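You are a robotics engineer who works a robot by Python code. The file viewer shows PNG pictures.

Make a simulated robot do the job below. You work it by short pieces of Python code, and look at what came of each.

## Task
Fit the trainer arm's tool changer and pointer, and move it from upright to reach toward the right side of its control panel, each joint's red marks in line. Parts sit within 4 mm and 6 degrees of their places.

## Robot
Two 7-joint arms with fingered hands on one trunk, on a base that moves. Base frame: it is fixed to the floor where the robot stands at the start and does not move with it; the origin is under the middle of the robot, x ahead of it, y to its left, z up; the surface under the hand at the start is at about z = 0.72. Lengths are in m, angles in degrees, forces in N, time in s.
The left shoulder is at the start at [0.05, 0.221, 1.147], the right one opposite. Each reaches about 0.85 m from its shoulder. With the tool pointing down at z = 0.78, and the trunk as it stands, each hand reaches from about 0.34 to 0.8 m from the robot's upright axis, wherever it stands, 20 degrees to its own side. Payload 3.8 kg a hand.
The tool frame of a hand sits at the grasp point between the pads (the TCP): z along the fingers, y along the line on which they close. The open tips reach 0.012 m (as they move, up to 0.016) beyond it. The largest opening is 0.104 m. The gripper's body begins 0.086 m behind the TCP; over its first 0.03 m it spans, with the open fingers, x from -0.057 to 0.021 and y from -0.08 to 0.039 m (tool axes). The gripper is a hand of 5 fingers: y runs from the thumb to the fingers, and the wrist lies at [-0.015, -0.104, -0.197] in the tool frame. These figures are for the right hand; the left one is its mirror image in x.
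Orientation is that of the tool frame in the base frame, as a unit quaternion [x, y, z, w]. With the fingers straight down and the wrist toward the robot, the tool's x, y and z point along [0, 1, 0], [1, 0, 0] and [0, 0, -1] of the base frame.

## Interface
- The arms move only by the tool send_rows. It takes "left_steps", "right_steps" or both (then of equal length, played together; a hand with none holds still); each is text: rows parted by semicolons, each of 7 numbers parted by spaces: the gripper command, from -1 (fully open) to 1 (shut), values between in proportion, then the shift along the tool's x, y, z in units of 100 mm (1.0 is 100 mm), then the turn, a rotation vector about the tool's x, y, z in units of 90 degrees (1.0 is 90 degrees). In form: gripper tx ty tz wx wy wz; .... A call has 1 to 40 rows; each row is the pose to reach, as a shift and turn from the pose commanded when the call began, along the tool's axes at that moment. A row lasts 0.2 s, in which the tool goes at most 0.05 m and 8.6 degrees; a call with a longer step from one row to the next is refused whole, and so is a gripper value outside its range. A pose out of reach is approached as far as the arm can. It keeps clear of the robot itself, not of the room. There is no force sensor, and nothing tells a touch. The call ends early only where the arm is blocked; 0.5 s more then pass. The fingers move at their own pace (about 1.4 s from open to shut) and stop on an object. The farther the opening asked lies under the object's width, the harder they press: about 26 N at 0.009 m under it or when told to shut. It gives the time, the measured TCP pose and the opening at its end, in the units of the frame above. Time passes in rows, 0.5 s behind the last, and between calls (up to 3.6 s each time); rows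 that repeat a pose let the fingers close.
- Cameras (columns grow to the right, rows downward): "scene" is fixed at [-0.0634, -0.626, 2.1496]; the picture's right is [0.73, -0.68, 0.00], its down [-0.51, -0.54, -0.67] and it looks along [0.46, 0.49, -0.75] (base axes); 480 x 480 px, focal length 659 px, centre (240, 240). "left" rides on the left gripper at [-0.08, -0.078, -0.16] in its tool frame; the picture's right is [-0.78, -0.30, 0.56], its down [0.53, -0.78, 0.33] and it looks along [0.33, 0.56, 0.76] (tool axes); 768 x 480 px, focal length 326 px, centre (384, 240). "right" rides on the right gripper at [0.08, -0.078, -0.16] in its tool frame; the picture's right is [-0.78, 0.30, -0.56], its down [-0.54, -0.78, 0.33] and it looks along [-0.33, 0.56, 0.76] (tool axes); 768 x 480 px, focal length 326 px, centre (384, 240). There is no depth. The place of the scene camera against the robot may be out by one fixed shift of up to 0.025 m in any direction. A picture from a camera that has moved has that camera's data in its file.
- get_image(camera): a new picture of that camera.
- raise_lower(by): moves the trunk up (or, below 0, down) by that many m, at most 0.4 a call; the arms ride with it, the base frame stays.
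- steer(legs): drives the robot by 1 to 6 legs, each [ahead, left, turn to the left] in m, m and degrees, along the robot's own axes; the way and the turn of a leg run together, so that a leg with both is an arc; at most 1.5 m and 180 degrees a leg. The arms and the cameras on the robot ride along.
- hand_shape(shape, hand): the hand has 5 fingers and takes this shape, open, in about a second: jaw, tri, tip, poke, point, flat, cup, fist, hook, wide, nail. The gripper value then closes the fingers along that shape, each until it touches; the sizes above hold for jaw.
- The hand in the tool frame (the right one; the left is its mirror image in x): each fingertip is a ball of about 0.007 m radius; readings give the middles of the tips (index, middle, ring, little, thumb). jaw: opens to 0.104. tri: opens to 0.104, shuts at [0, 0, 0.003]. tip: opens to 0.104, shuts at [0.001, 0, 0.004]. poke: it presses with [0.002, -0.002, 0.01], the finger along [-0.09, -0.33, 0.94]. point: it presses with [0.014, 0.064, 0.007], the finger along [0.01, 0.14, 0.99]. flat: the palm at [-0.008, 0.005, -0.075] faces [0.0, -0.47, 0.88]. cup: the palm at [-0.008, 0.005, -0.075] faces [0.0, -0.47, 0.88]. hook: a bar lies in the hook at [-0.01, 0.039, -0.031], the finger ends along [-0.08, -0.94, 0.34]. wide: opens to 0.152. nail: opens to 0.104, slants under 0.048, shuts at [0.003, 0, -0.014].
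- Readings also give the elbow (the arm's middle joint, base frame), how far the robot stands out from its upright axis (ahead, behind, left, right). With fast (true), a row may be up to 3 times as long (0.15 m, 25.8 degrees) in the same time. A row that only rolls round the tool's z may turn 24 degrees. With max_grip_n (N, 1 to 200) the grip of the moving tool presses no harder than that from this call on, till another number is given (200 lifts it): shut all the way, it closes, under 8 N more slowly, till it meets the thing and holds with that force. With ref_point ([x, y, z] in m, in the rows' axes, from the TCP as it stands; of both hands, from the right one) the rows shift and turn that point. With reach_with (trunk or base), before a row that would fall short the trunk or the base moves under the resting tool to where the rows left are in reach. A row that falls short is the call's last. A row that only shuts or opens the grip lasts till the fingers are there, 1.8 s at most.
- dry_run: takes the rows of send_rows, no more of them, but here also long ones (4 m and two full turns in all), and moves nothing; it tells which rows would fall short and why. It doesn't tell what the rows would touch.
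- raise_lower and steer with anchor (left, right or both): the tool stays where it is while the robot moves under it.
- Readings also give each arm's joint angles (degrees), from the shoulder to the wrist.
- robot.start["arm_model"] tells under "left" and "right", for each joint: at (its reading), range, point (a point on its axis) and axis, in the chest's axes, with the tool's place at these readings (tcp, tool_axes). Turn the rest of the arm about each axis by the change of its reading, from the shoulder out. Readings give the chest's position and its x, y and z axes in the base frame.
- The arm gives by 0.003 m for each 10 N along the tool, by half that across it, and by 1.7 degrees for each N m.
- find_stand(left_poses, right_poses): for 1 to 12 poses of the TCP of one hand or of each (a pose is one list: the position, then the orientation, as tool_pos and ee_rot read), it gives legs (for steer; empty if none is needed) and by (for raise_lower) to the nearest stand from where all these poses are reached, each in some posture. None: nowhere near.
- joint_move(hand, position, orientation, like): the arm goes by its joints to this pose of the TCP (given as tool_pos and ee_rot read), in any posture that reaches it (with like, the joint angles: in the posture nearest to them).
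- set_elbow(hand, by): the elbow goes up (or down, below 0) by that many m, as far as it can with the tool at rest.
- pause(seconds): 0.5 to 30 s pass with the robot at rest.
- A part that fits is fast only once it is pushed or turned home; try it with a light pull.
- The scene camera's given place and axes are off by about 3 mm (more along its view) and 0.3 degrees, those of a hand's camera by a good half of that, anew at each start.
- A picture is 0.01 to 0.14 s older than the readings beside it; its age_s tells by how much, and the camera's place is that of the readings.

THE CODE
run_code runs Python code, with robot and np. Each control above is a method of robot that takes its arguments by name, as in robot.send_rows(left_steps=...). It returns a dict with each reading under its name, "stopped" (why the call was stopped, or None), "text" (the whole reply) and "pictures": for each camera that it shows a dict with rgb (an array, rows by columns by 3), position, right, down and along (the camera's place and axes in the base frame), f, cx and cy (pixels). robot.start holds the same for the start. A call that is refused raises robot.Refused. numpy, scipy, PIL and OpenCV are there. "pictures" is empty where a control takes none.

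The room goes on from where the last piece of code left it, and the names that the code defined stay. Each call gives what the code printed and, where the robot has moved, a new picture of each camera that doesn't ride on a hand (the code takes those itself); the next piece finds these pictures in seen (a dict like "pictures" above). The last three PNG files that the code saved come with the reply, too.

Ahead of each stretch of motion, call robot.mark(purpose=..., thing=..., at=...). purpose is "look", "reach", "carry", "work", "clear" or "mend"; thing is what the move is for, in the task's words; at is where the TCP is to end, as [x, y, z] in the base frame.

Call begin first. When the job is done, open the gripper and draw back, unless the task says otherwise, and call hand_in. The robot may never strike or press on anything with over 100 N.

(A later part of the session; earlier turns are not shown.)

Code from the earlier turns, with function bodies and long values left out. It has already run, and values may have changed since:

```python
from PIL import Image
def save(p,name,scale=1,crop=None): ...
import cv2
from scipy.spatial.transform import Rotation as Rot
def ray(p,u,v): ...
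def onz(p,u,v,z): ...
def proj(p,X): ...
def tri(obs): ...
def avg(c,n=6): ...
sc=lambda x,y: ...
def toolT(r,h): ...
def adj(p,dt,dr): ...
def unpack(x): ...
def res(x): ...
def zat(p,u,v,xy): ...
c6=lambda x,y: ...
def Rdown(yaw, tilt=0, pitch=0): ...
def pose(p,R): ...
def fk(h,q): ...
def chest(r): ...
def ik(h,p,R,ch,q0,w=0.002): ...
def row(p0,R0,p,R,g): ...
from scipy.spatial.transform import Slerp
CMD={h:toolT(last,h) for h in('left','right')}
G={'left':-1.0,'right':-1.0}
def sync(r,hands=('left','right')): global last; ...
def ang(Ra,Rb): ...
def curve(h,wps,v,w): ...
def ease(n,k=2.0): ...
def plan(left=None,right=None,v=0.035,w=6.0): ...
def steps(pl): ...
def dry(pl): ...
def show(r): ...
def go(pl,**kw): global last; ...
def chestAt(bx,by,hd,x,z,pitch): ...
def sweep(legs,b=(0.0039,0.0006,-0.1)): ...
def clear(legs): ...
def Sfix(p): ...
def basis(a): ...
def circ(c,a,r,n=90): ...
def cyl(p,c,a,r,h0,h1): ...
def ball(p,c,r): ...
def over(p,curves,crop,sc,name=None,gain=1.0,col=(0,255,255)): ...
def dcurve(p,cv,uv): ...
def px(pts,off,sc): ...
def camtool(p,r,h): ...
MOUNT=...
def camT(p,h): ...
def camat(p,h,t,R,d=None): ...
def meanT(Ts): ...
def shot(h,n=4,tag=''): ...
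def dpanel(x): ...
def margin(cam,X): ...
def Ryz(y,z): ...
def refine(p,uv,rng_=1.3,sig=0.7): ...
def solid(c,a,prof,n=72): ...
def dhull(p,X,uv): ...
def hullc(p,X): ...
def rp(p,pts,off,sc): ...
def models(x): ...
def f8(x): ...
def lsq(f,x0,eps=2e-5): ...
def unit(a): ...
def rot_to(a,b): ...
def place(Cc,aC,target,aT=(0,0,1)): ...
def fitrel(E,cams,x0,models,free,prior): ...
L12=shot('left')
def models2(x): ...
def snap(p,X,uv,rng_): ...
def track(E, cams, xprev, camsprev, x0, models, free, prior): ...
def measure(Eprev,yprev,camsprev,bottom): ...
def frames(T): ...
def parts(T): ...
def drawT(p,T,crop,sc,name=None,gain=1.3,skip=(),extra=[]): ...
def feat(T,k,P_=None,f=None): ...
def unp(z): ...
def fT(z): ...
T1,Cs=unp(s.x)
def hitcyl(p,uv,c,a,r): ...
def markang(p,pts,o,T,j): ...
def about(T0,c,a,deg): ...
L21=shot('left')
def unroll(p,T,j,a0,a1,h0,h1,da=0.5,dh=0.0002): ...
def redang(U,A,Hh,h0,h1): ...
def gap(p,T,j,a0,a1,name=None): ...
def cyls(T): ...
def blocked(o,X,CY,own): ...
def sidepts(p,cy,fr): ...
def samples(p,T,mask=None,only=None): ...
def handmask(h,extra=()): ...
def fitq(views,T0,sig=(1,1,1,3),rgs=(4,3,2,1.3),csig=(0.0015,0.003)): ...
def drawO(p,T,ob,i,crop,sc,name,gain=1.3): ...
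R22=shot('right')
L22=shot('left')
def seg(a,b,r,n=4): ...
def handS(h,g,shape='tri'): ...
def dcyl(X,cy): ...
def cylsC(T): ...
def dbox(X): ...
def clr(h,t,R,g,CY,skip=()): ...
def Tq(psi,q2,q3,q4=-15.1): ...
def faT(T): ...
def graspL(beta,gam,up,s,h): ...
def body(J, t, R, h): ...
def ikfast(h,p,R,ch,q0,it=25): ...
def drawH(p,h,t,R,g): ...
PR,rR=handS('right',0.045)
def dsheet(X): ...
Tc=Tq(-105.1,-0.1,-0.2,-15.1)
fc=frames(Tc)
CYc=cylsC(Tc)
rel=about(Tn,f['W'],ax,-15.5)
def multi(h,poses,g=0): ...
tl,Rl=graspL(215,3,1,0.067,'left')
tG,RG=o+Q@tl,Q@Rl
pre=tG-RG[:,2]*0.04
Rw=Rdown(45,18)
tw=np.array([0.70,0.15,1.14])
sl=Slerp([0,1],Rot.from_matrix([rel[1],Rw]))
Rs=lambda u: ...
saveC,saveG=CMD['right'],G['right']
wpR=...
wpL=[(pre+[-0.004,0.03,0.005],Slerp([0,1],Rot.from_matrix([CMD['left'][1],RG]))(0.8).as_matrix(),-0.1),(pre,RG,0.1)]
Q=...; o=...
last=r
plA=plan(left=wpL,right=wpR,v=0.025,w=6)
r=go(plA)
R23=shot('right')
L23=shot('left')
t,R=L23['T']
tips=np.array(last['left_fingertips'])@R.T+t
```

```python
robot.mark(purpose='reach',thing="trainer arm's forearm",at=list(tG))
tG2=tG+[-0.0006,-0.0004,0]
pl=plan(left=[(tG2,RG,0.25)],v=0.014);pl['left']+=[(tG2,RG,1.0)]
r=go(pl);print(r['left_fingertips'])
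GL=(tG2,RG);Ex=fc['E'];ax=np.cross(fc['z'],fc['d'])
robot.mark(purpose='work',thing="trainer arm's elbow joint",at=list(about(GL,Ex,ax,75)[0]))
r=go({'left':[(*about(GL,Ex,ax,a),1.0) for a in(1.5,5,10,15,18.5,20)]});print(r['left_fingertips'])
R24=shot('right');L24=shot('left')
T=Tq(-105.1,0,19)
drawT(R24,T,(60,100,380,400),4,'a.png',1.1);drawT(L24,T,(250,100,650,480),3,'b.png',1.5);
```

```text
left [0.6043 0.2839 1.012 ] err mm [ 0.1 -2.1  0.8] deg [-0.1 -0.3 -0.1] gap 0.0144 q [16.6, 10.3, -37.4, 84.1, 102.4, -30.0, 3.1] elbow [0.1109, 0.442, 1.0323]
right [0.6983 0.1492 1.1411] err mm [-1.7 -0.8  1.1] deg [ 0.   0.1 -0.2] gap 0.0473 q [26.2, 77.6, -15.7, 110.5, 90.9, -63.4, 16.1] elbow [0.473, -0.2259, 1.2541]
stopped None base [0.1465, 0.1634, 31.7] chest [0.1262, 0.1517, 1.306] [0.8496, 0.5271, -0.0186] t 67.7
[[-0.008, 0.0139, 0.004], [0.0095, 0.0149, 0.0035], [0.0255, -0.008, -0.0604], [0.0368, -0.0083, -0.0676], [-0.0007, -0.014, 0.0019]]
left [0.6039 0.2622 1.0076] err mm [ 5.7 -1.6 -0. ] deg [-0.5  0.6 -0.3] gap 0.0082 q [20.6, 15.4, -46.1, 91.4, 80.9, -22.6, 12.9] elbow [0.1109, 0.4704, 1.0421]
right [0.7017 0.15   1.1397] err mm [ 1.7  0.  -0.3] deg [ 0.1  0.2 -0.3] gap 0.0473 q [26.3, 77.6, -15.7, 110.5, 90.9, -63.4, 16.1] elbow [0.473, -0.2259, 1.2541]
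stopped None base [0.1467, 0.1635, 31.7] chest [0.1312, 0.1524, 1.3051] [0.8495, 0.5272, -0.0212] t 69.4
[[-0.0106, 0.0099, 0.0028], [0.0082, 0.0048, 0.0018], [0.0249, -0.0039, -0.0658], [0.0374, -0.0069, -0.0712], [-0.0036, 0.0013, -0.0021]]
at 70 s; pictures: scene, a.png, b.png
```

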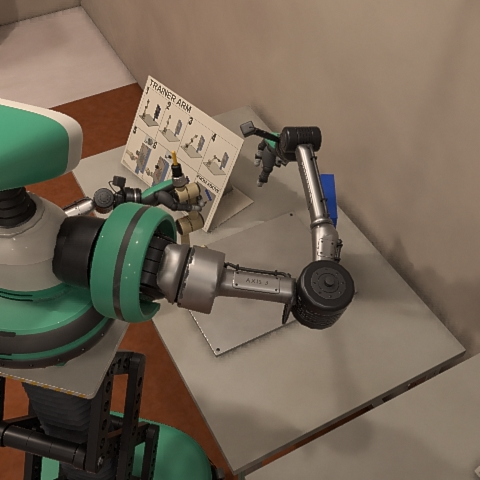

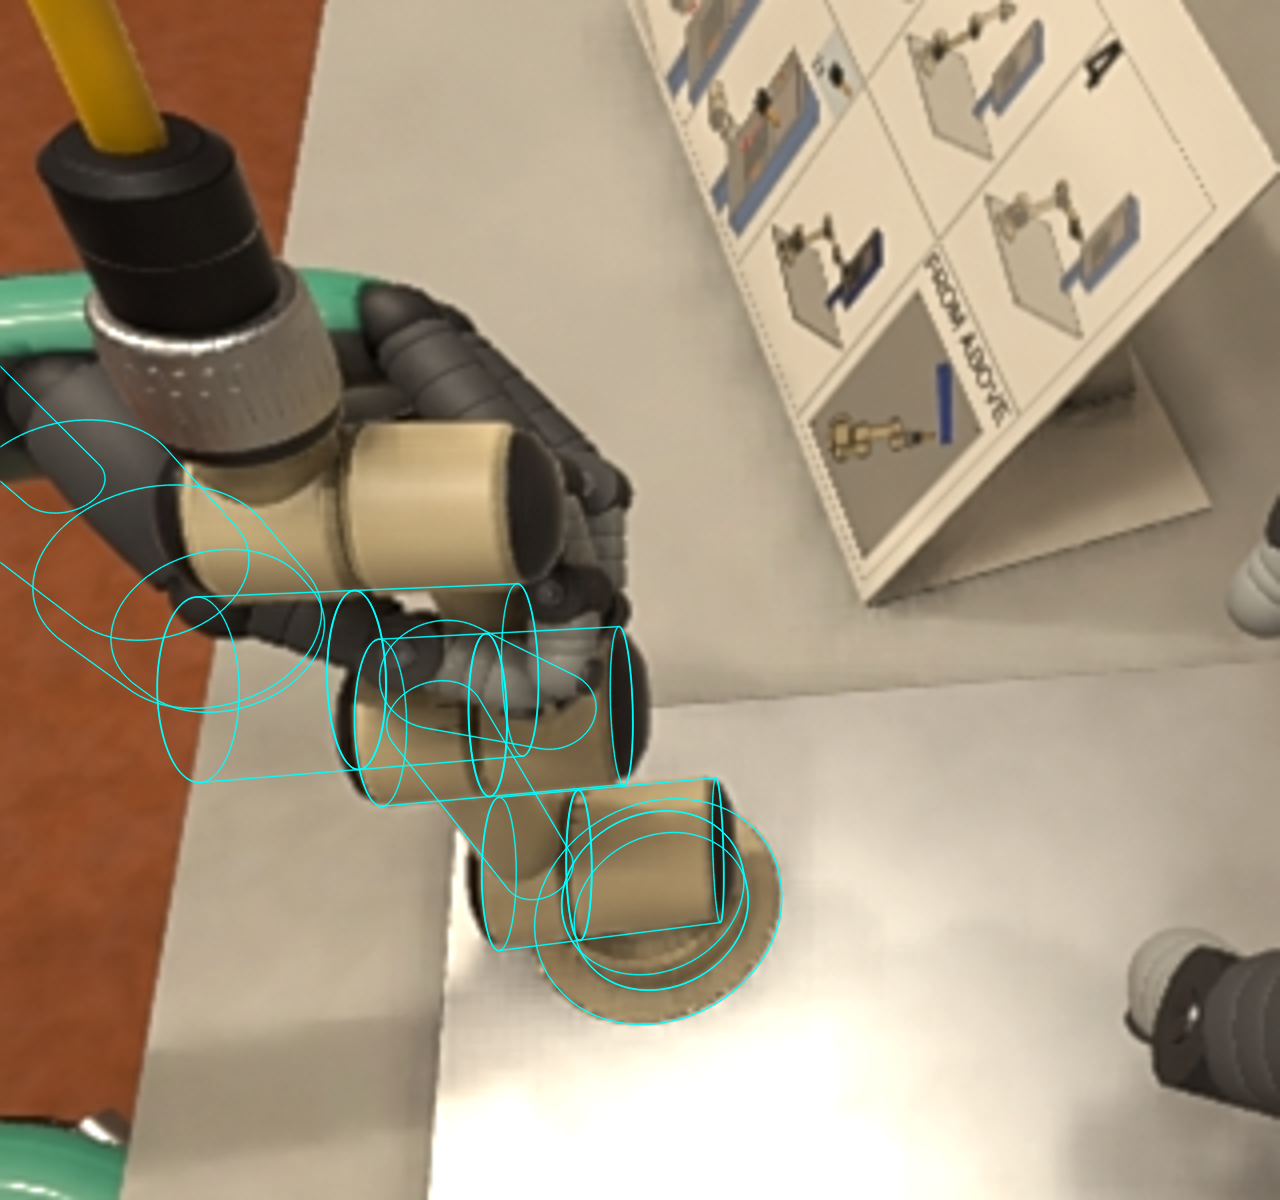

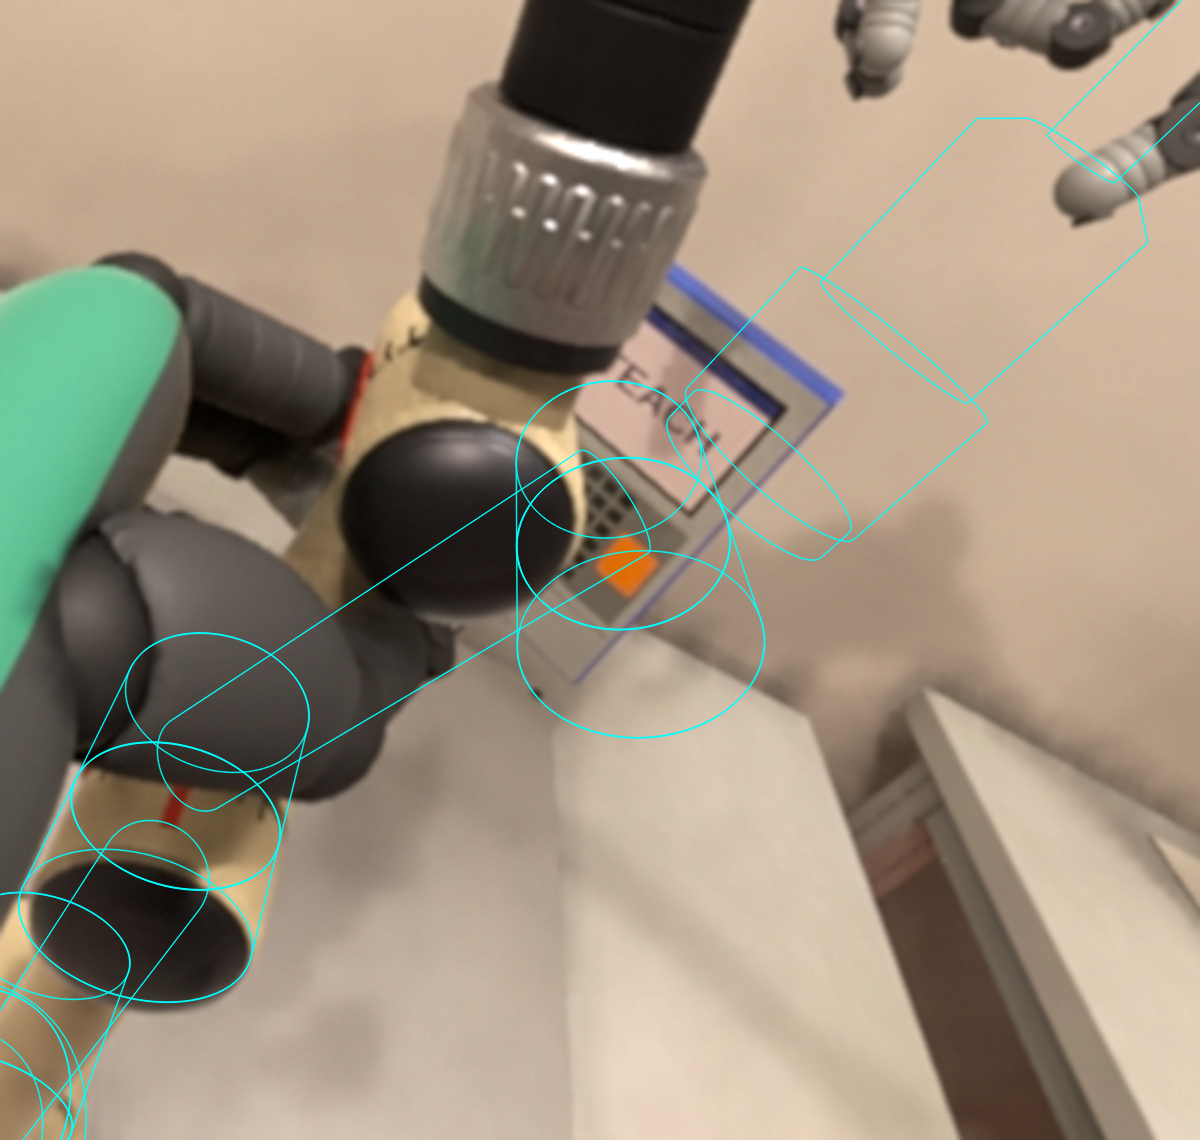

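```python
mR=handmask('right')
T23,(R23b,),ob=fitq([(R23,mR)],Tc,sig=(2,2,2,2))
mR2=handmask('right',[[(60,160),(82,160),(98,235),(215,205),(222,260),(190,285),(140,275),(60,240)]])
T24,(R24b,),ob=fitq([(R24,mR2)],Tc,sig=(3,3,3,3),rgs=(6,5,4,3,2,1.3))
drawO(R24b,T24,ob,0,(60,60,300,370),4,'a.png',1.1)
t,R=L24['T'];f24=frames(T24)
for s_ in(0.05,0.067,0.08): print('tube in tool',R.T@(f24['E']+T1['of']*f24['n']+s_*f24['u2']-t))
print(clr('left',t,R,0.008,cylsC(T24),('fa',)))
drawT(L24,T24,(250,100,650,480),3,'b.png',1.5);
```

```text
{'psi': -105.0, 'q2': -0.1, 'q3': -0.6, 'q4': -14.8} sd [0.3 0.2 0.2 0.4] n 131 rms 0.93 cam [[-0.6 -0.  -1.1  0.4 -2.2  0.6]]
{'psi': -104.9, 'q2': 0.3, 'q3': 0.5, 'q4': -14.7} sd [0.4 0.2 0.3 0.7] n 74 rms 0.86 cam [[-0.4 -0.4 -0.3 -0.4 -2.   0.4]]
tube in tool [ 0.0181  0.0038 -0.0132]
tube in tool [ 0.0022  0.0067 -0.0185]
tube in tool [-0.0099  0.009  -0.0225]
(np.float64(0.004345557253452675), 'wr1')
at 70 s; pictures: a.png, b.png
```

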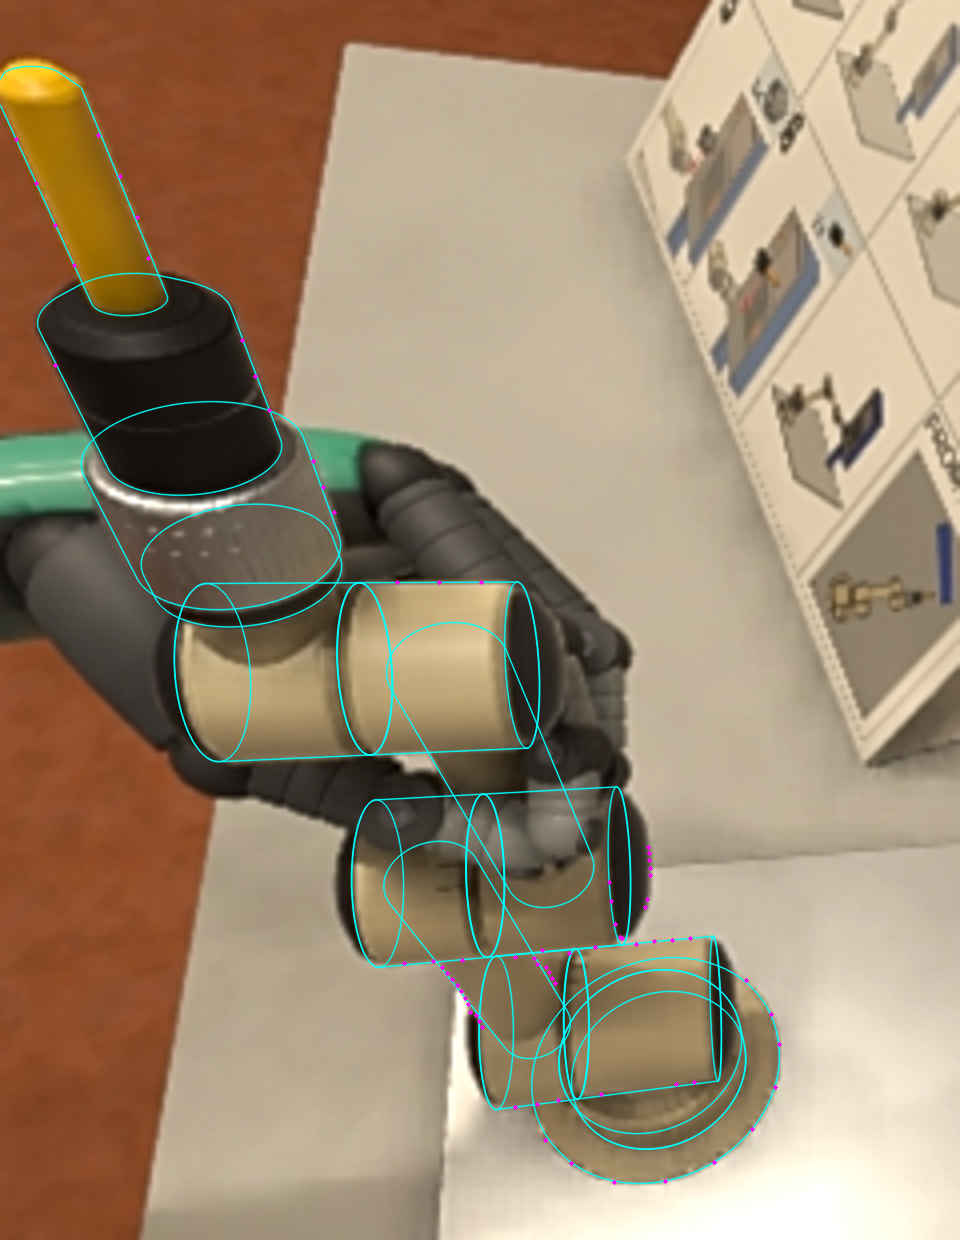

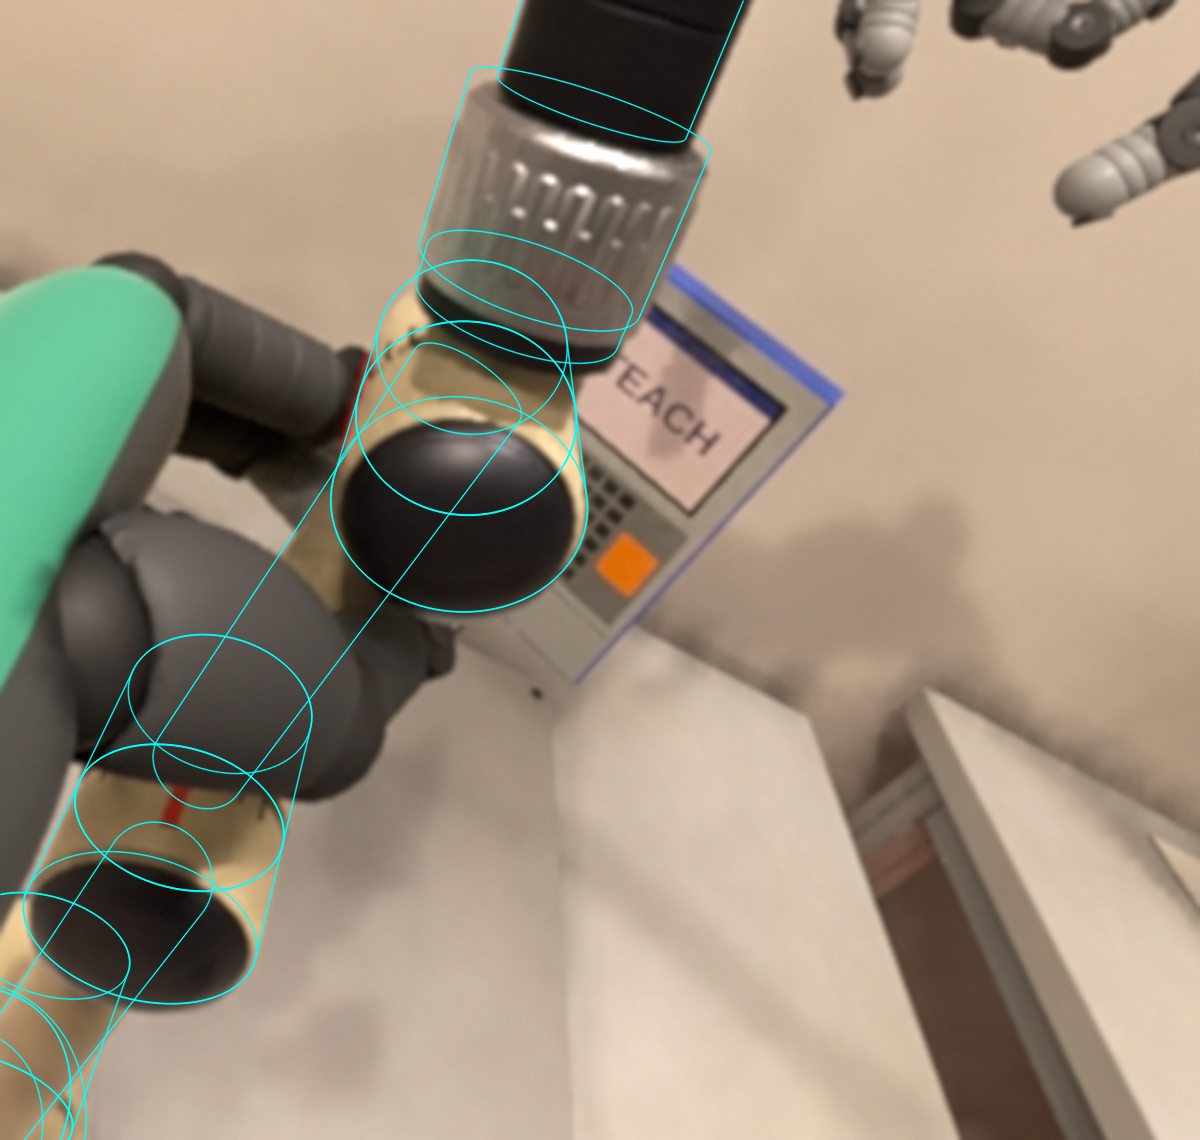

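```python
Tc=Tq(-105.0,0.2,0.4,-14.9);fc=frames(Tc);CYc=cylsC(Tc);ax=np.cross(fc['z'],fc['d'])
TIP=np.array([-0.002,-0.002,0.003])
def pushpose(T,j,beta,gam,back=0.0,nn=0.005):
    f=frames(T);a=T['q2']+T['q3'] if j=='W' else T['q2']
    u=f['u'](a);fw=f['u'](a+90);Q=np.array([fw,-f['n'],u]).T
    _,Rl=graspL(beta,gam,1,0,'left');R=Q@Rl
    c=f[j]+nn*f['n']-fw*(T['rw' if j=='W' else 're']+0.007+back)
    return c-R@TIP,R
tP,RP=pushpose(Tc,'W',202,0,0.028)
t,R=CMD['left']
saveG=G['left'];G['left']=0.0
wp=[(tG2-RG[:,2]*0.012+[0,0,-0.002],RG,0.0),(tG2-RG[:,2]*0.045+[0.002,0,0.008],RG,0.0),(tP,RP,0.0)]
plB=plan(left=wp,v=0.02,w=6)
for x in plB['left']: print(x[0].round(3),clr('left',x[0],x[1],0.052,CYc))
G['left']=saveG
print(clr('left',t,R,0.052,CYc))
ps=[(tP,RP)]+[pushpose(Tq(-105,0,a),'W',202,0) for a in(0,15,30,45,60,78)]+[pushpose(Tq(-105,0,75),'E',202,15,0.02)]+[pushpose(Tq(-105,a,75),'E',202,15-a/2) for a in(0,15,33)]
print(multi('left',ps))
for t_,R_ in ps: print(t_.round(3),(t_+R_@[0.015,-0.104,-0.197]).round(2),(t_+R_@MOUNT['left']['p']).round(2))
print([clr('left',*pushpose(Tq(-105,0,a),'W',202,0),0.0,cylsC(Tq(-105,0,a)),('wr1',)) for a in(0,75)],clr('left',*pushpose(Tq(-105,0,75),'E',202,15),0.0,cylsC(Tq(-105,0,75)),('el1',)))
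```

```text
[0.599 0.265 1.008] (np.float64(0.006410302116000905), 'wr1')
[0.599 0.271 1.008] (np.float64(0.00963023999584824), 'fa')
[0.6   0.281 1.008] (np.float64(0.010370194802032547), 'fa')
[0.6   0.294 1.009] (np.float64(0.015755270557943128), 'fa')
[0.596 0.313 1.013] (np.float64(0.01587164886298181), 'wr2')
[0.591 0.329 1.022] (np.float64(0.01376049730868023), 'wr2')
[0.6   0.334 1.035] (np.float64(0.00939132119500976), 'wr2')
[0.614 0.336 1.048] (np.float64(0.01265662370981466), 'wr2')
[0.62  0.336 1.052] (np.float64(0.015062608855723452), 'wr2')
(np.float64(0.003551019114715866), 'wr1')
every row is in reach
[0.62  0.336 1.052] [0.49 0.52 1.04] [0.52 0.48 1.13]
[0.613 0.31  1.052] [0.49 0.49 1.04] [0.52 0.46 1.13]
[0.606 0.282 1.055] [0.48 0.46 1.08] [0.5  0.41 1.16]
[0.598 0.255 1.051] [0.47 0.43 1.11] [0.49 0.35 1.18]
[0.591 0.229 1.04 ] [0.46 0.38 1.13] [0.47 0.29 1.18]
[0.586 0.207 1.022] [0.44 0.33 1.14] [0.46 0.23 1.17]
[0.58  0.187 0.993] [0.43 0.27 1.13] [0.44 0.17 1.13]
[0.62  0.335 0.943] [0.49 0.51 0.98] [0.53 0.46 1.06]
[0.614 0.315 0.943] [0.49 0.5  0.98] [0.52 0.44 1.06]
[0.605 0.279 0.946] [0.48 0.46 0.99] [0.5  0.39 1.07]
[0.594 0.237 0.937] [0.46 0.41 1.  ] [0.48 0.33 1.07]
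[(np.float64(0.0018101311549147108), 'wr2'), (np.float64(0.0018101311549146206), 'wr2')] (np.float64(0.002774761377175458), 'el2')
at 70 s; pictures: scene
```

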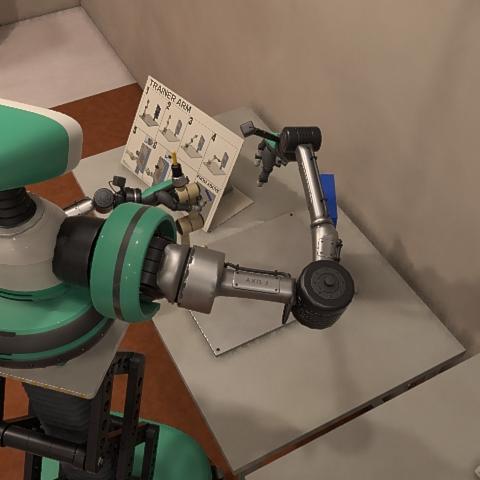

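```python
tP,RP=pushpose(Tc,'W',202,0,0.034)
robot.mark(purpose='mend',thing="trainer arm's forearm",at=list(tP))
t,R=CMD['left']
r=go({'left':[(t+[0,0,-0.001],R,0.0)]});print(r['left_fingertips'])
wp=[(tG2-RG[:,2]*0.012+[0,0,-0.002],RG,0.0),(tG2-RG[:,2]*0.05+[0.004,0,0.008],RG,0.0),(tP,RP,0.0)]
r=go(plan(left=wp,v=0.02,w=6))
r=robot.hand_shape(shape='poke',hand='left');last=r;G['left']=-1.0;print(r['text'])
R25=shot('right');L25=shot('left')
T25,(R25b,L25b),ob=fitq([(R25,mR),(L25,handmask('left'))],Tc,sig=(2,2,2,2),rgs=(5,4,3,2,1.3))
t,R=L25['T'];tips=np.array(last['left_fingertips'])@R.T+t
drawT(R25b,T25,(60,60,300,370),4,'a.png',1.2,extra=[ball(R25b,x,0.007)[0] for x in tips])
drawT(L25,T25,(250,100,650,480),3,'b.png',1.5,extra=[ball(L25,x,0.007)[0] for x in tips]);
```

```text
left [0.5975 0.2624 1.0061] err mm [-0.7 -1.4 -0.5] deg [-0.1 -0.2 -0.3] gap 0.0524 q [20.0, 15.8, -46.1, 92.0, 81.2, -22.1, 11.9] elbow [0.1087, 0.4728, 1.038]
right [0.6989 0.1498 1.1405] err mm [-1.1 -0.2  0.5] deg [-0.  -0.  -0.1] gap 0.0473 q [26.2, 77.6, -15.7, 110.5, 90.9, -63.4, 16.1] elbow [0.473, -0.2259, 1.2541]
stopped None base [0.1465, 0.1634, 31.7] chest [0.1264, 0.1526, 1.3058] [0.8495, 0.5272, -0.0188] t 71.5
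[[-0.0088, 0.0339, 0.0028], [0.01, 0.0332, 0.0045], [0.0255, -0.007, -0.0558], [0.0368, -0.0085, -0.0622], [0.0001, -0.0344, 0.0036]]
left [0.6219 0.3403 1.0537] err mm [ 0.2 -1.3  1.2] deg [-0.  -0.3 -0.2] gap 0.0524 q [31.3, 9.3, -32.7, 67.9, 112.6, -52.4, -0.4] elbow [0.1706, 0.4775, 1.0682]
right [0.6986 0.1497 1.1407] err mm [-1.4 -0.3  0.7] deg [-0.  -0.  -0.1] gap 0.0473 q [26.2, 77.6, -15.7, 110.5, 90.9, -63.4, 16.1] elbow [0.473, -0.2259, 1.2541]
stopped None base [0.1465, 0.1634, 31.7] chest [0.126, 0.1525, 1.3058] [0.8495, 0.5273, -0.0185] t 73.8
clock: 75.4
left_tool_pos: [0.6221, 0.3403, 1.0532]
left_ee_rot: [0.473, 0.531, -0.464, 0.528]
left_finger_gap: 0.0001
left_shape: poke
left_fingertips: [[-0.0018, 0.0024, 0.0042], [0.0087, -0.0032, -0.042], [0.0252, -0.0069, -0.0496], [0.0381, -0.0094, -0.055], [-0.0133, -0.0007, -0.037]]
left_joint angles: [31.2, 9.4, -32.7, 68.1, 112.5, -52.2, -0.3]
left_elbow: [0.1693, 0.4761, 1.0688]
right_tool_pos: [0.6989, 0.1498, 1.1406]
right_ee_rot: [0.379, 0.912, 0.06, -0.144]
right_finger_gap: 0.0473
right_shape: tri
right_fingertips: [[0.0086, 0.0305, 0.0045], [-0.009, 0.0307, 0.0043], [-0.0248, -0.0071, -0.0542], [-0.0375, -0.008, -0.0624], [0.0005, -0.0315, 0.004]]
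right_joint angles: [26.2, 77.6, -15.7, 110.5, 90.9, -63.4, 16.1]
right_elbow: [0.473, -0.2259, 1.2541]
trunk travel left (down, up): [-0.376, 0.081]
robot x, y, heading: [0.1465, 0.1634, 31.7]
stands out: [0.571, 0.33, 0.331, 0.575]
chest position: [0.1263, 0.1526, 1.3058]
chest axes: [[0.8495, 0.5272, -0.0188], [-0.5273, 0.8497, 0.0001], [0.016, 0.0098, 0.9998]]
{'psi': -105.1, 'q2': 0.7, 'q3': 0.3, 'q4': -15.0} sd [0.2 0.1 0.2 0.2] n 207 rms 0.71 cam [[-0.3 -1.1 -1.   2.1 -3.3  1.2]
 [ 1.2  1.7  1.  -1.   4.   0.8]]
at 75 s; pictures: scene, a.png, b.png
```

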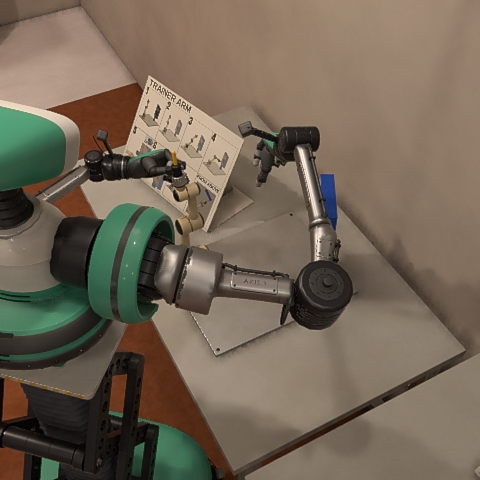

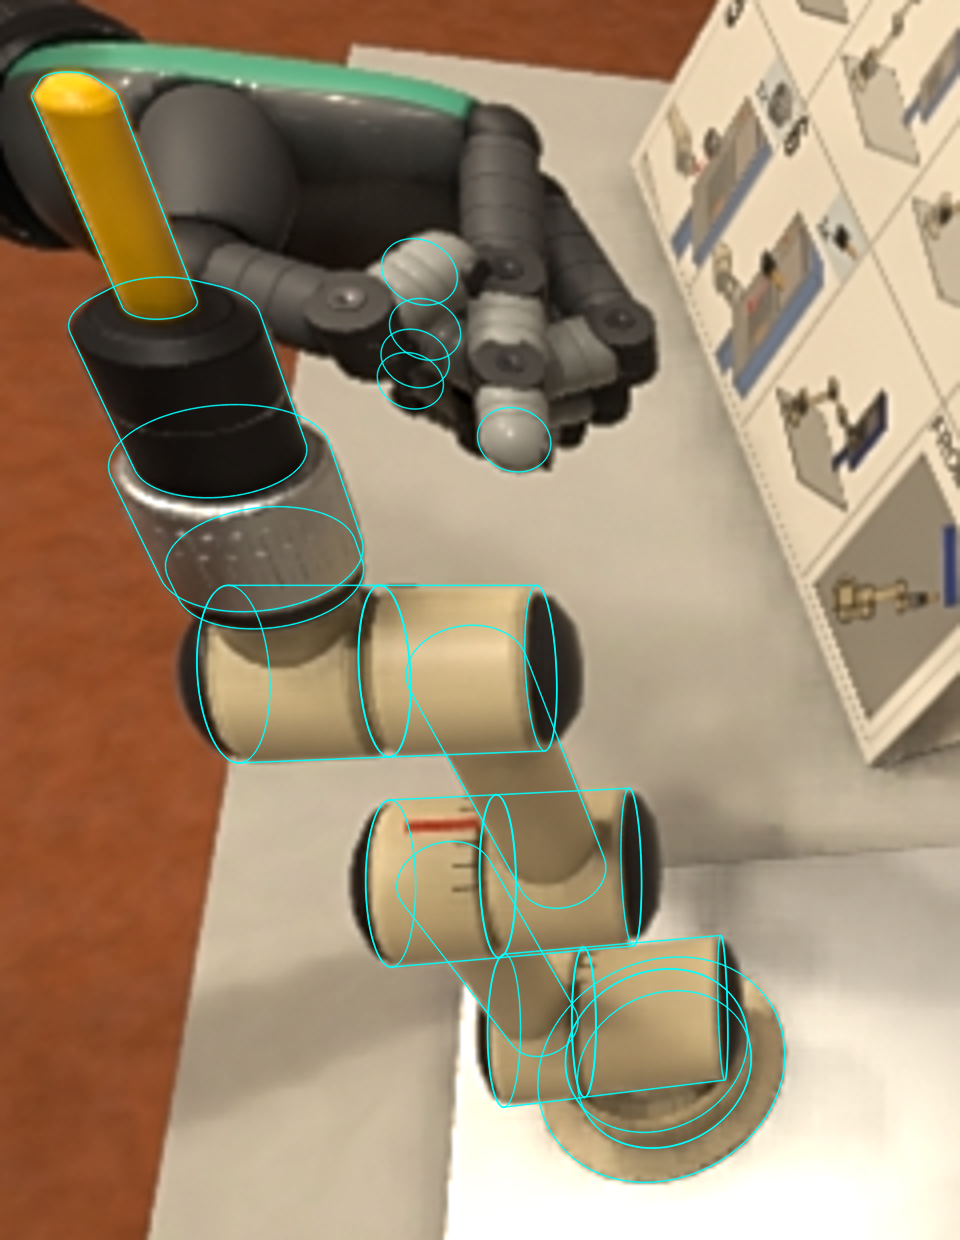

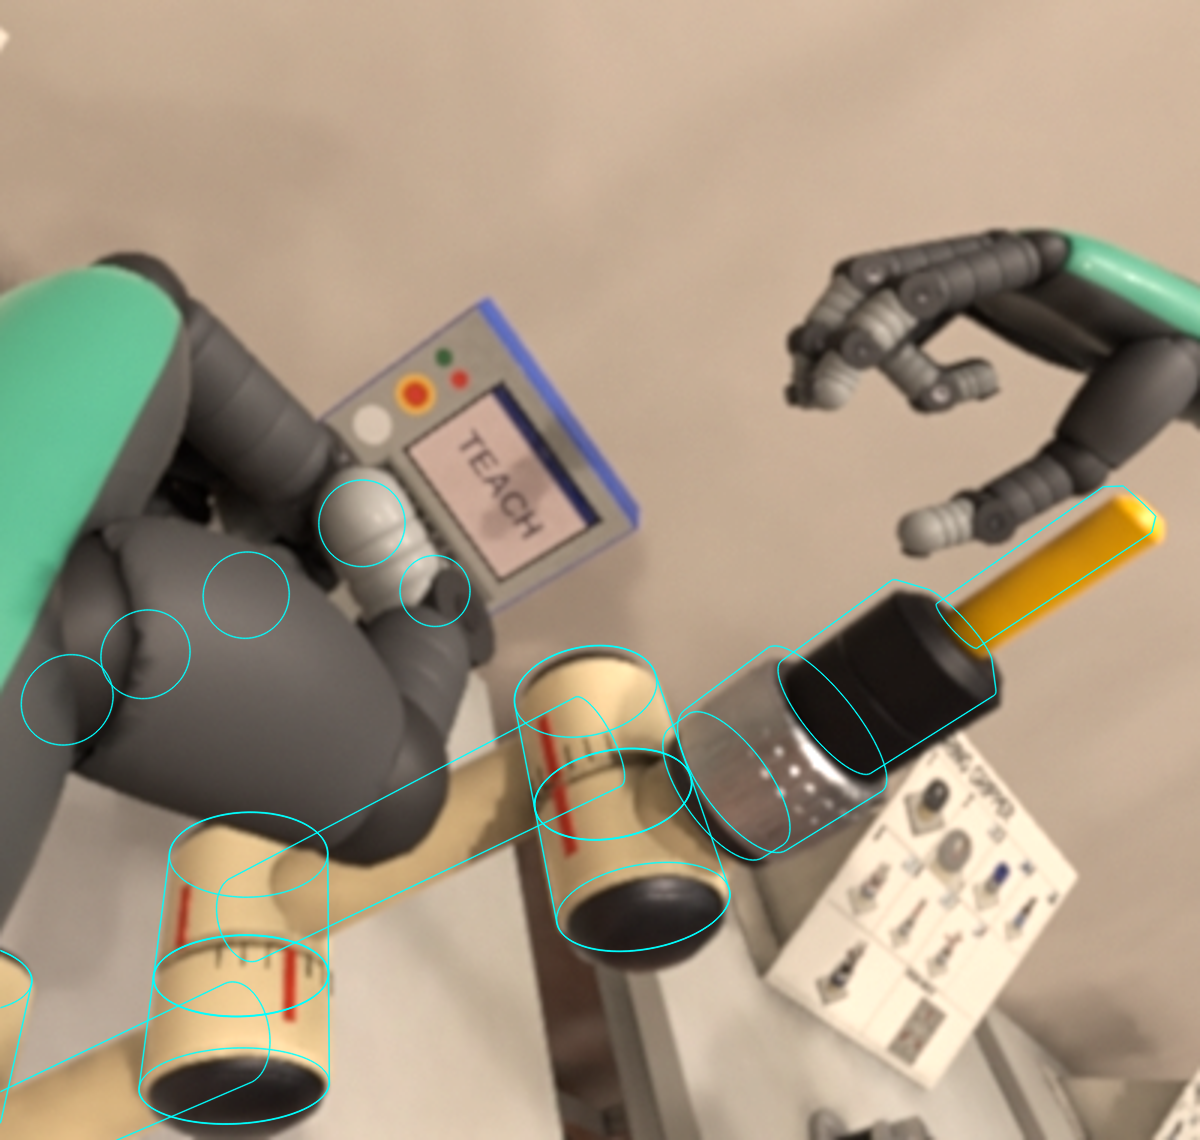

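```python
TIP=np.array([-0.0018,0.0015,0.004])
def TT(**k): T=dict(T25);T.update(k);return T
robot.mark(purpose='work',thing="trainer arm's elbow joint",at=list(pushpose(TT(q3=75),'W',202,0)[0]))
rows_=[(*pushpose(T25,'W',202,0,b),-1.0) for b in(0.026,0.013,0.002)]+[(*pushpose(TT(q3=a),'W',202,0),-1.0) for a in(4,8.5,13,16.5,18)]
r=go({'left':rows_});print(r['left_fingertips'])
R26=shot('right');L26=shot('left')
t,R=L26['T'];tips=np.array(last['left_fingertips'])@R.T+t
T=TT(q3=16)
drawT(R26,T,(20,100,300,400),4,'a.png',1.2,extra=[ball(R26,tips[0],0.007)[0]])
drawT(L26,T,(250,100,650,480),3,'b.png',1.5,extra=[ball(L26,tips[0],0.007)[0]]);
```

```text
left [0.5998 0.2742 1.0549] err mm [-0.1 -0.  -0.1] deg [-0.2  0.  -0. ] gap 0.0001 q [30.4, 16.1, -44.7, 87.7, 94.8, -38.4, 10.1] elbow [0.1457, 0.4975, 1.0658]
right [0.6989 0.1501 1.1405] err mm [-1.1  0.1  0.5] deg [-0.  -0.  -0.1] gap 0.0473 q [26.2, 77.6, -15.8, 110.5, 90.9, -63.3, 16.0] elbow [0.4745, -0.2244, 1.2567]
stopped None base [0.1465, 0.1634, 31.7] chest [0.1262, 0.1541, 1.3056] [0.8495, 0.5272, -0.0187] t 77.4
[[-0.0022, 0.0012, 0.0035], [0.009, -0.0027, -0.0472], [0.0255, -0.0075, -0.0555], [0.0383, -0.0095, -0.062], [-0.0069, -0.0025, -0.0411]]
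at 77 s; pictures: scene, a.png, b.png
```

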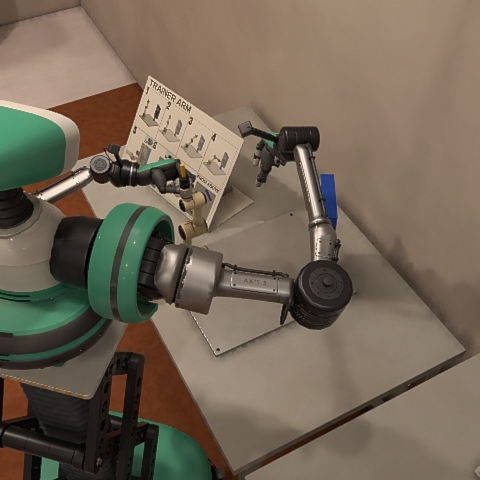

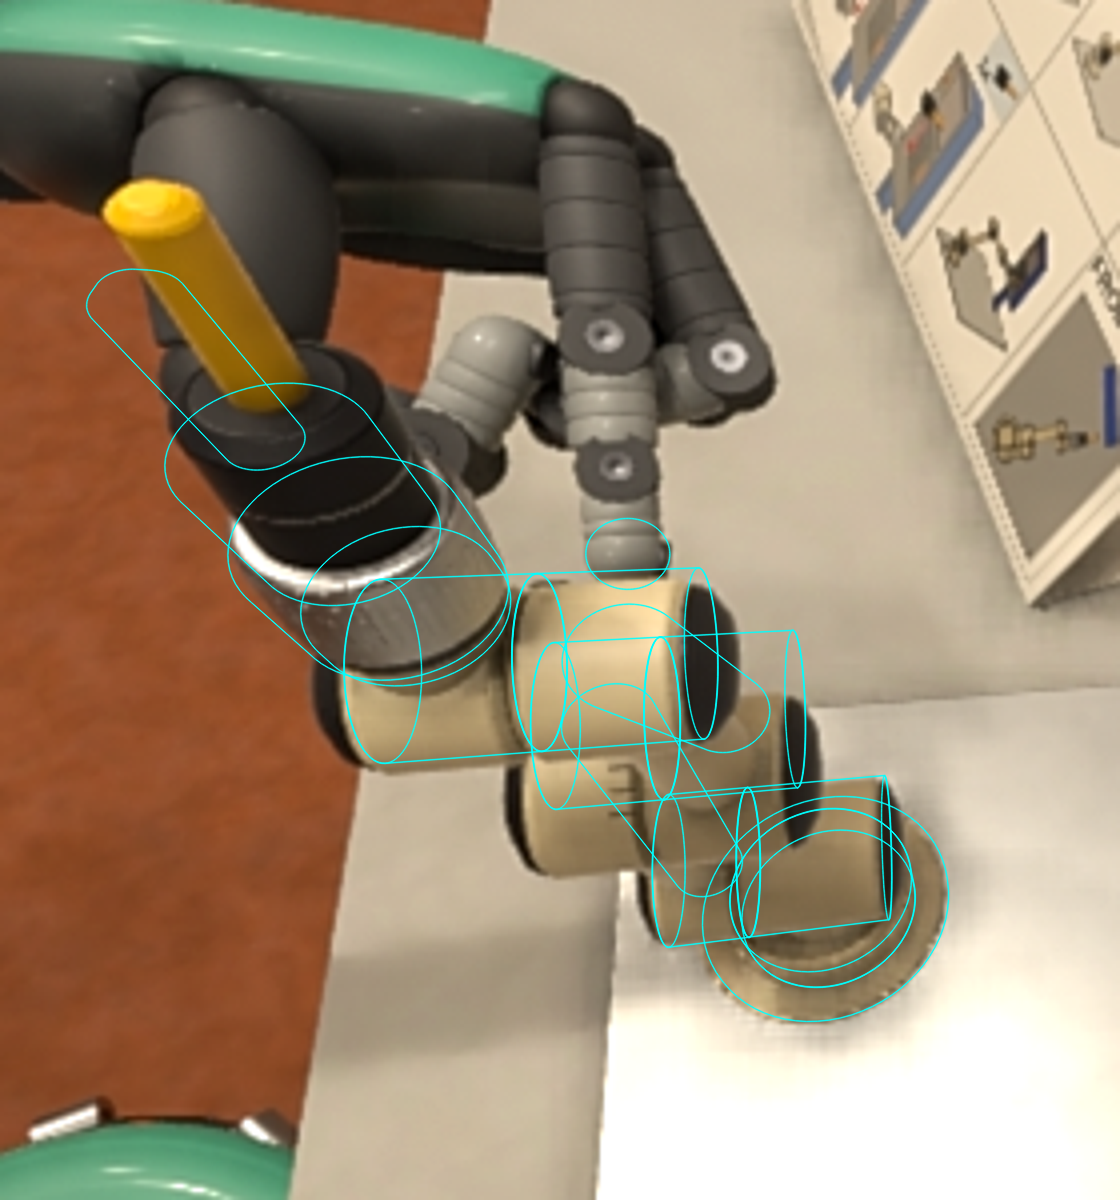

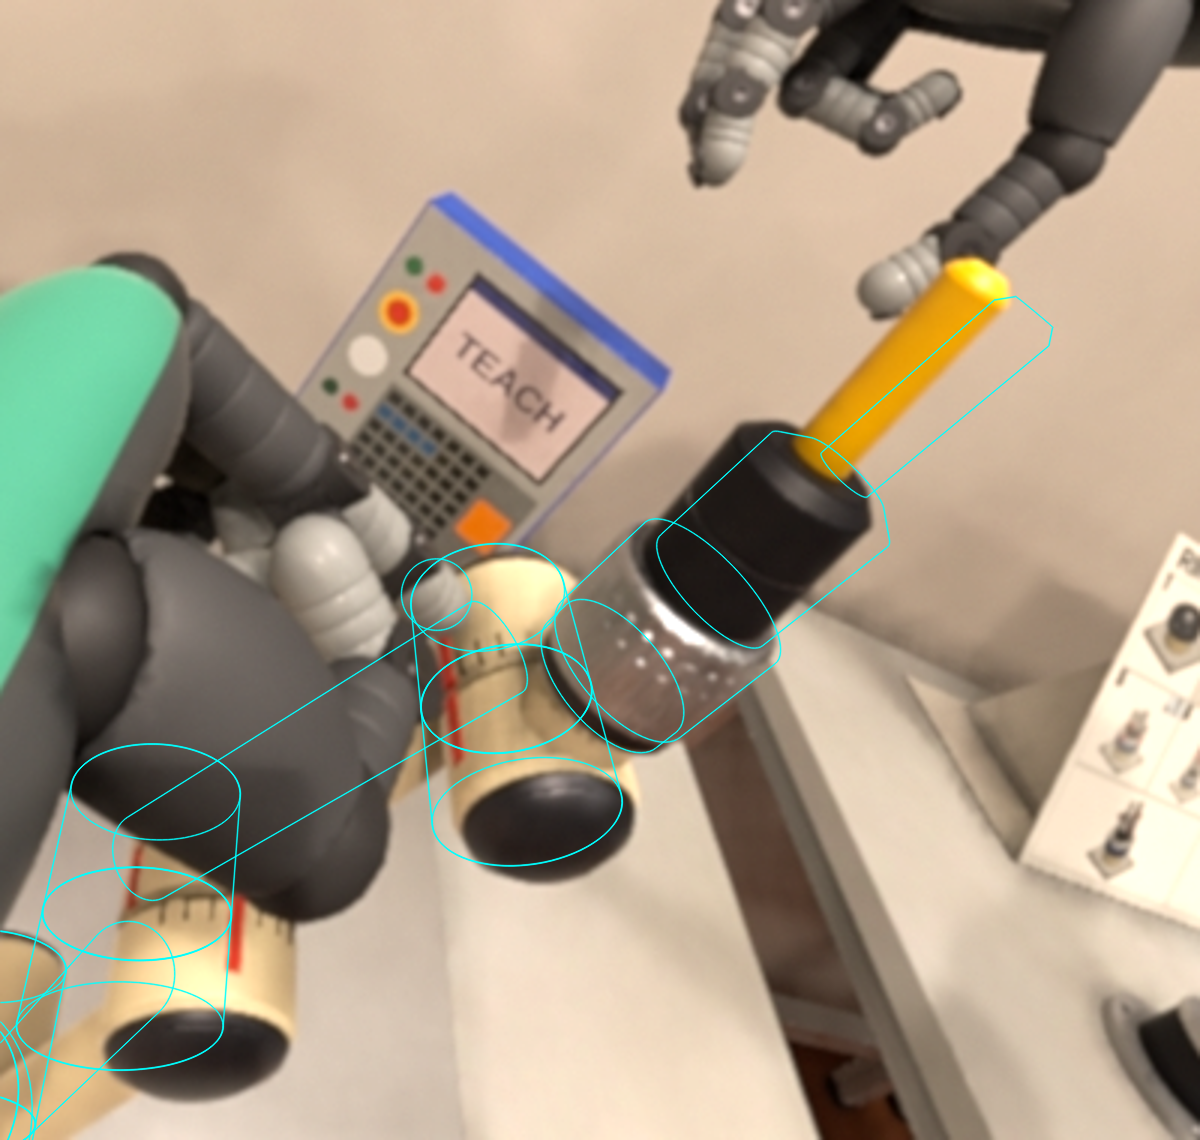

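```python
mL=handmask('left',[[(330,225),(400,270),(400,340),(380,400),(330,410)]])
mR3=handmask('right',[[(20,95),(220,95),(220,240),(130,240),(130,215),(55,190),(20,160)]])
T26,(R26b,L26b),ob=fitq([(R26,mR3),(L26,mL)],TT(q2=8,q3=0.5),sig=(2,3,3,2),rgs=(6,5,4,3,2,1.3))
drawO(R26b,T26,ob,0,(20,100,300,400),3,'a.png',1.2)
for nm,p_,T_ in(('R7',Cs['R7'],T1),('R23',R23b,T23),('R25',R25b,T25)):
    U,A,Hh=unroll(p_,T_,'S',-70,20,0.005,0.03)
    if nm=='R7': Us=[]
    Us.append(cv2.resize(np.clip(U*1.2,0,255).astype(np.uint8),None,fx=5,fy=2,interpolation=cv2.INTER_CUBIC))
U=np.vstack(Us)
for a in(-60,-45,-30,-15,0): cv2.line(U,(int((a+70)*10),0),(int((a+70)*10),15),(0,255,255),1);cv2.line(U,(int((a+70)*10),250),(int((a+70)*10),265),(0,255,255),1);cv2.line(U,(int((a+70)*10),500),(int((a+70)*10),515),(0,255,255),1)
Image.fromarray(U).save('b.png')
def T6(**k): T=dict(T26);T.update(k);return T
def stoppose(T,s,dyaw,tilt,back=0.0):
    f=frames(T);c=f['S']+T['ou']*f['n']+s*f['u1'];R=Rdown(T['psi']+90-dyaw,tilt);fw=f['u'](T['q2']+90)
    o=-R[:,2];o=unit(o-f['u1']*(o@f['u1']))
    return c+o*0.0165+fw*back-R[:,2]*0.0035,R
for s_ in(0.095,0.105):
  for dy in(5,15,22):
    for tilt in(80,90,100):
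        t,R=stoppose(T26,s_,dy,tilt)
        c=min((clr('right',t,R,0.0,cylsC(T6(q2=T26['q2']+2,q3=a)),('up',)) for a in(0,60,78)),key=lambda x:x[0])
        q,e,J=ikfast('right',t,R,chest(last),last['right_joint angles'],40)
        print(s_,dy,tilt,'%.3f %s'%c,'body %.3f'%body(J,t,R,'right'),q.round().astype(int),round(e,1),J[3].round(2),J[5].round(2),multi('right',[(t,R)])[:90])
```

```text
{'psi': -105.2, 'q2': 8.5, 'q3': 0.1, 'q4': -14.9} sd [0.2 0.1 0.1 0.2] n 171 rms 0.83 cam [[-0.9 -0.7 -1.8  2.1 -4.1 -0.6]
 [ 0.7  0.9  1.8 -1.6  3.7  1.9]]
0.095 5 80 -0.008 wr2 body 0.099 [-13  38 -42 105  97  46  17] 0.0 [ 0.33 -0.17  1.07] [0.4  0.11 0.92] every row is in reach
0.095 5 90 0.008 el2 body 0.094 [-18  28 -33  96  71  42  39] 0.0 [ 0.29 -0.15  1.05] [0.4  0.11 0.88] every row is in reach
0.095 5 100 0.009 el2 body 0.061 [-11  29 -42  86  66  55  54] 0.0 [ 0.31 -0.13  1.04] [0.4  0.12 0.85] every row is in reach
0.095 15 80 0.001 wr2 body -0.051 [-33 -16  -2 104  15  14  55] 0.0 [ 0.12 -0.01  1.06] [0.38 0.14 0.92] every row is in reach
0.095 15 90 0.009 el2 body 0.079 [-16  25 -38  95  80  54  29] 0.0 [ 0.28 -0.13  1.04] [0.38 0.14 0.88] every row is in reach
0.095 15 100 0.009 el2 body 0.061 [-13  21 -39  85  68  59  46] 0.0 [ 0.29 -0.11  1.03] [0.38 0.15 0.85] every row is in reach
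0.095 22 80 0.004 wr2 body 0.052 [-20  19 -34 102 -89 -53 168] 32.6 [ 0.25 -0.12  1.03] [0.36 0.17 0.92] right hand would fall short: row 1 (row 1: joint 7 at its end (1 is at the shoulder); shor
0.095 22 90 0.008 el2 body 0.066 [-15  20 -39  94  82  60  25] 0.0 [ 0.27 -0.11  1.03] [0.36 0.17 0.88] every row is in reach
0.095 22 100 0.009 el2 body 0.054 [-12  17 -40  84  71  65  41] 0.0 [ 0.28 -0.09  1.02] [0.36 0.17 0.85] every row is in reach
0.105 5 80 -0.014 wr2 body 0.095 [-14  39 -41 107  98  46  15] 0.0 [ 0.33 -0.18  1.07] [0.4  0.11 0.93] every row is in reach
0.105 5 90 -0.001 el2 body 0.095 [-18  30 -34  99  74  43  37] 0.0 [ 0.29 -0.16  1.05] [0.4  0.11 0.89] every row is in reach
0.105 5 100 -0.001 el2 body 0.071 [-11  30 -42  89  67  54  52] 0.0 [ 0.32 -0.14  1.04] [0.4  0.11 0.86] every row is in reach
0.105 15 80 -0.008 wr2 body -0.055 [-34 -18  -2 106  11  13  58] 0.0 [ 0.11 -0.01  1.06] [0.38 0.14 0.93] every row is in reach
0.105 15 90 -0.001 el2 body 0.075 [-17  25 -37  98  80  52  28] 0.0 [ 0.28 -0.14  1.04] [0.38 0.14 0.89] every row is in reach
0.105 15 100 -0.000 el2 body 0.071 [-13  23 -39  88  69  59  44] 0.0 [ 0.29 -0.12  1.03] [0.38 0.15 0.86] every row is in reach
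0.105 22 80 -0.003 wr2 body 0.047 [-22  18 -33 105 -89 -52 168] 29.4 [ 0.24 -0.12  1.03] [0.36 0.17 0.93] right hand would fall short: row 1 (row 1: joint 7 at its end (1 is at the shoulder); shor
0.105 22 90 -0.001 el2 body 0.073 [-62 143  36 130 131 111  16] 479.0 [ 0.56 -0.03  1.39] [0.47 0.2  1.17] every row is in reach
0.105 22 100 -0.000 el2 body 0.058 [-13  18 -40  87  72  65  39] 0.0 [ 0.28 -0.1   1.02] [0.36 0.17 0.86] every row is in reach
at 77 s; pictures: scene, a.png, b.png
```

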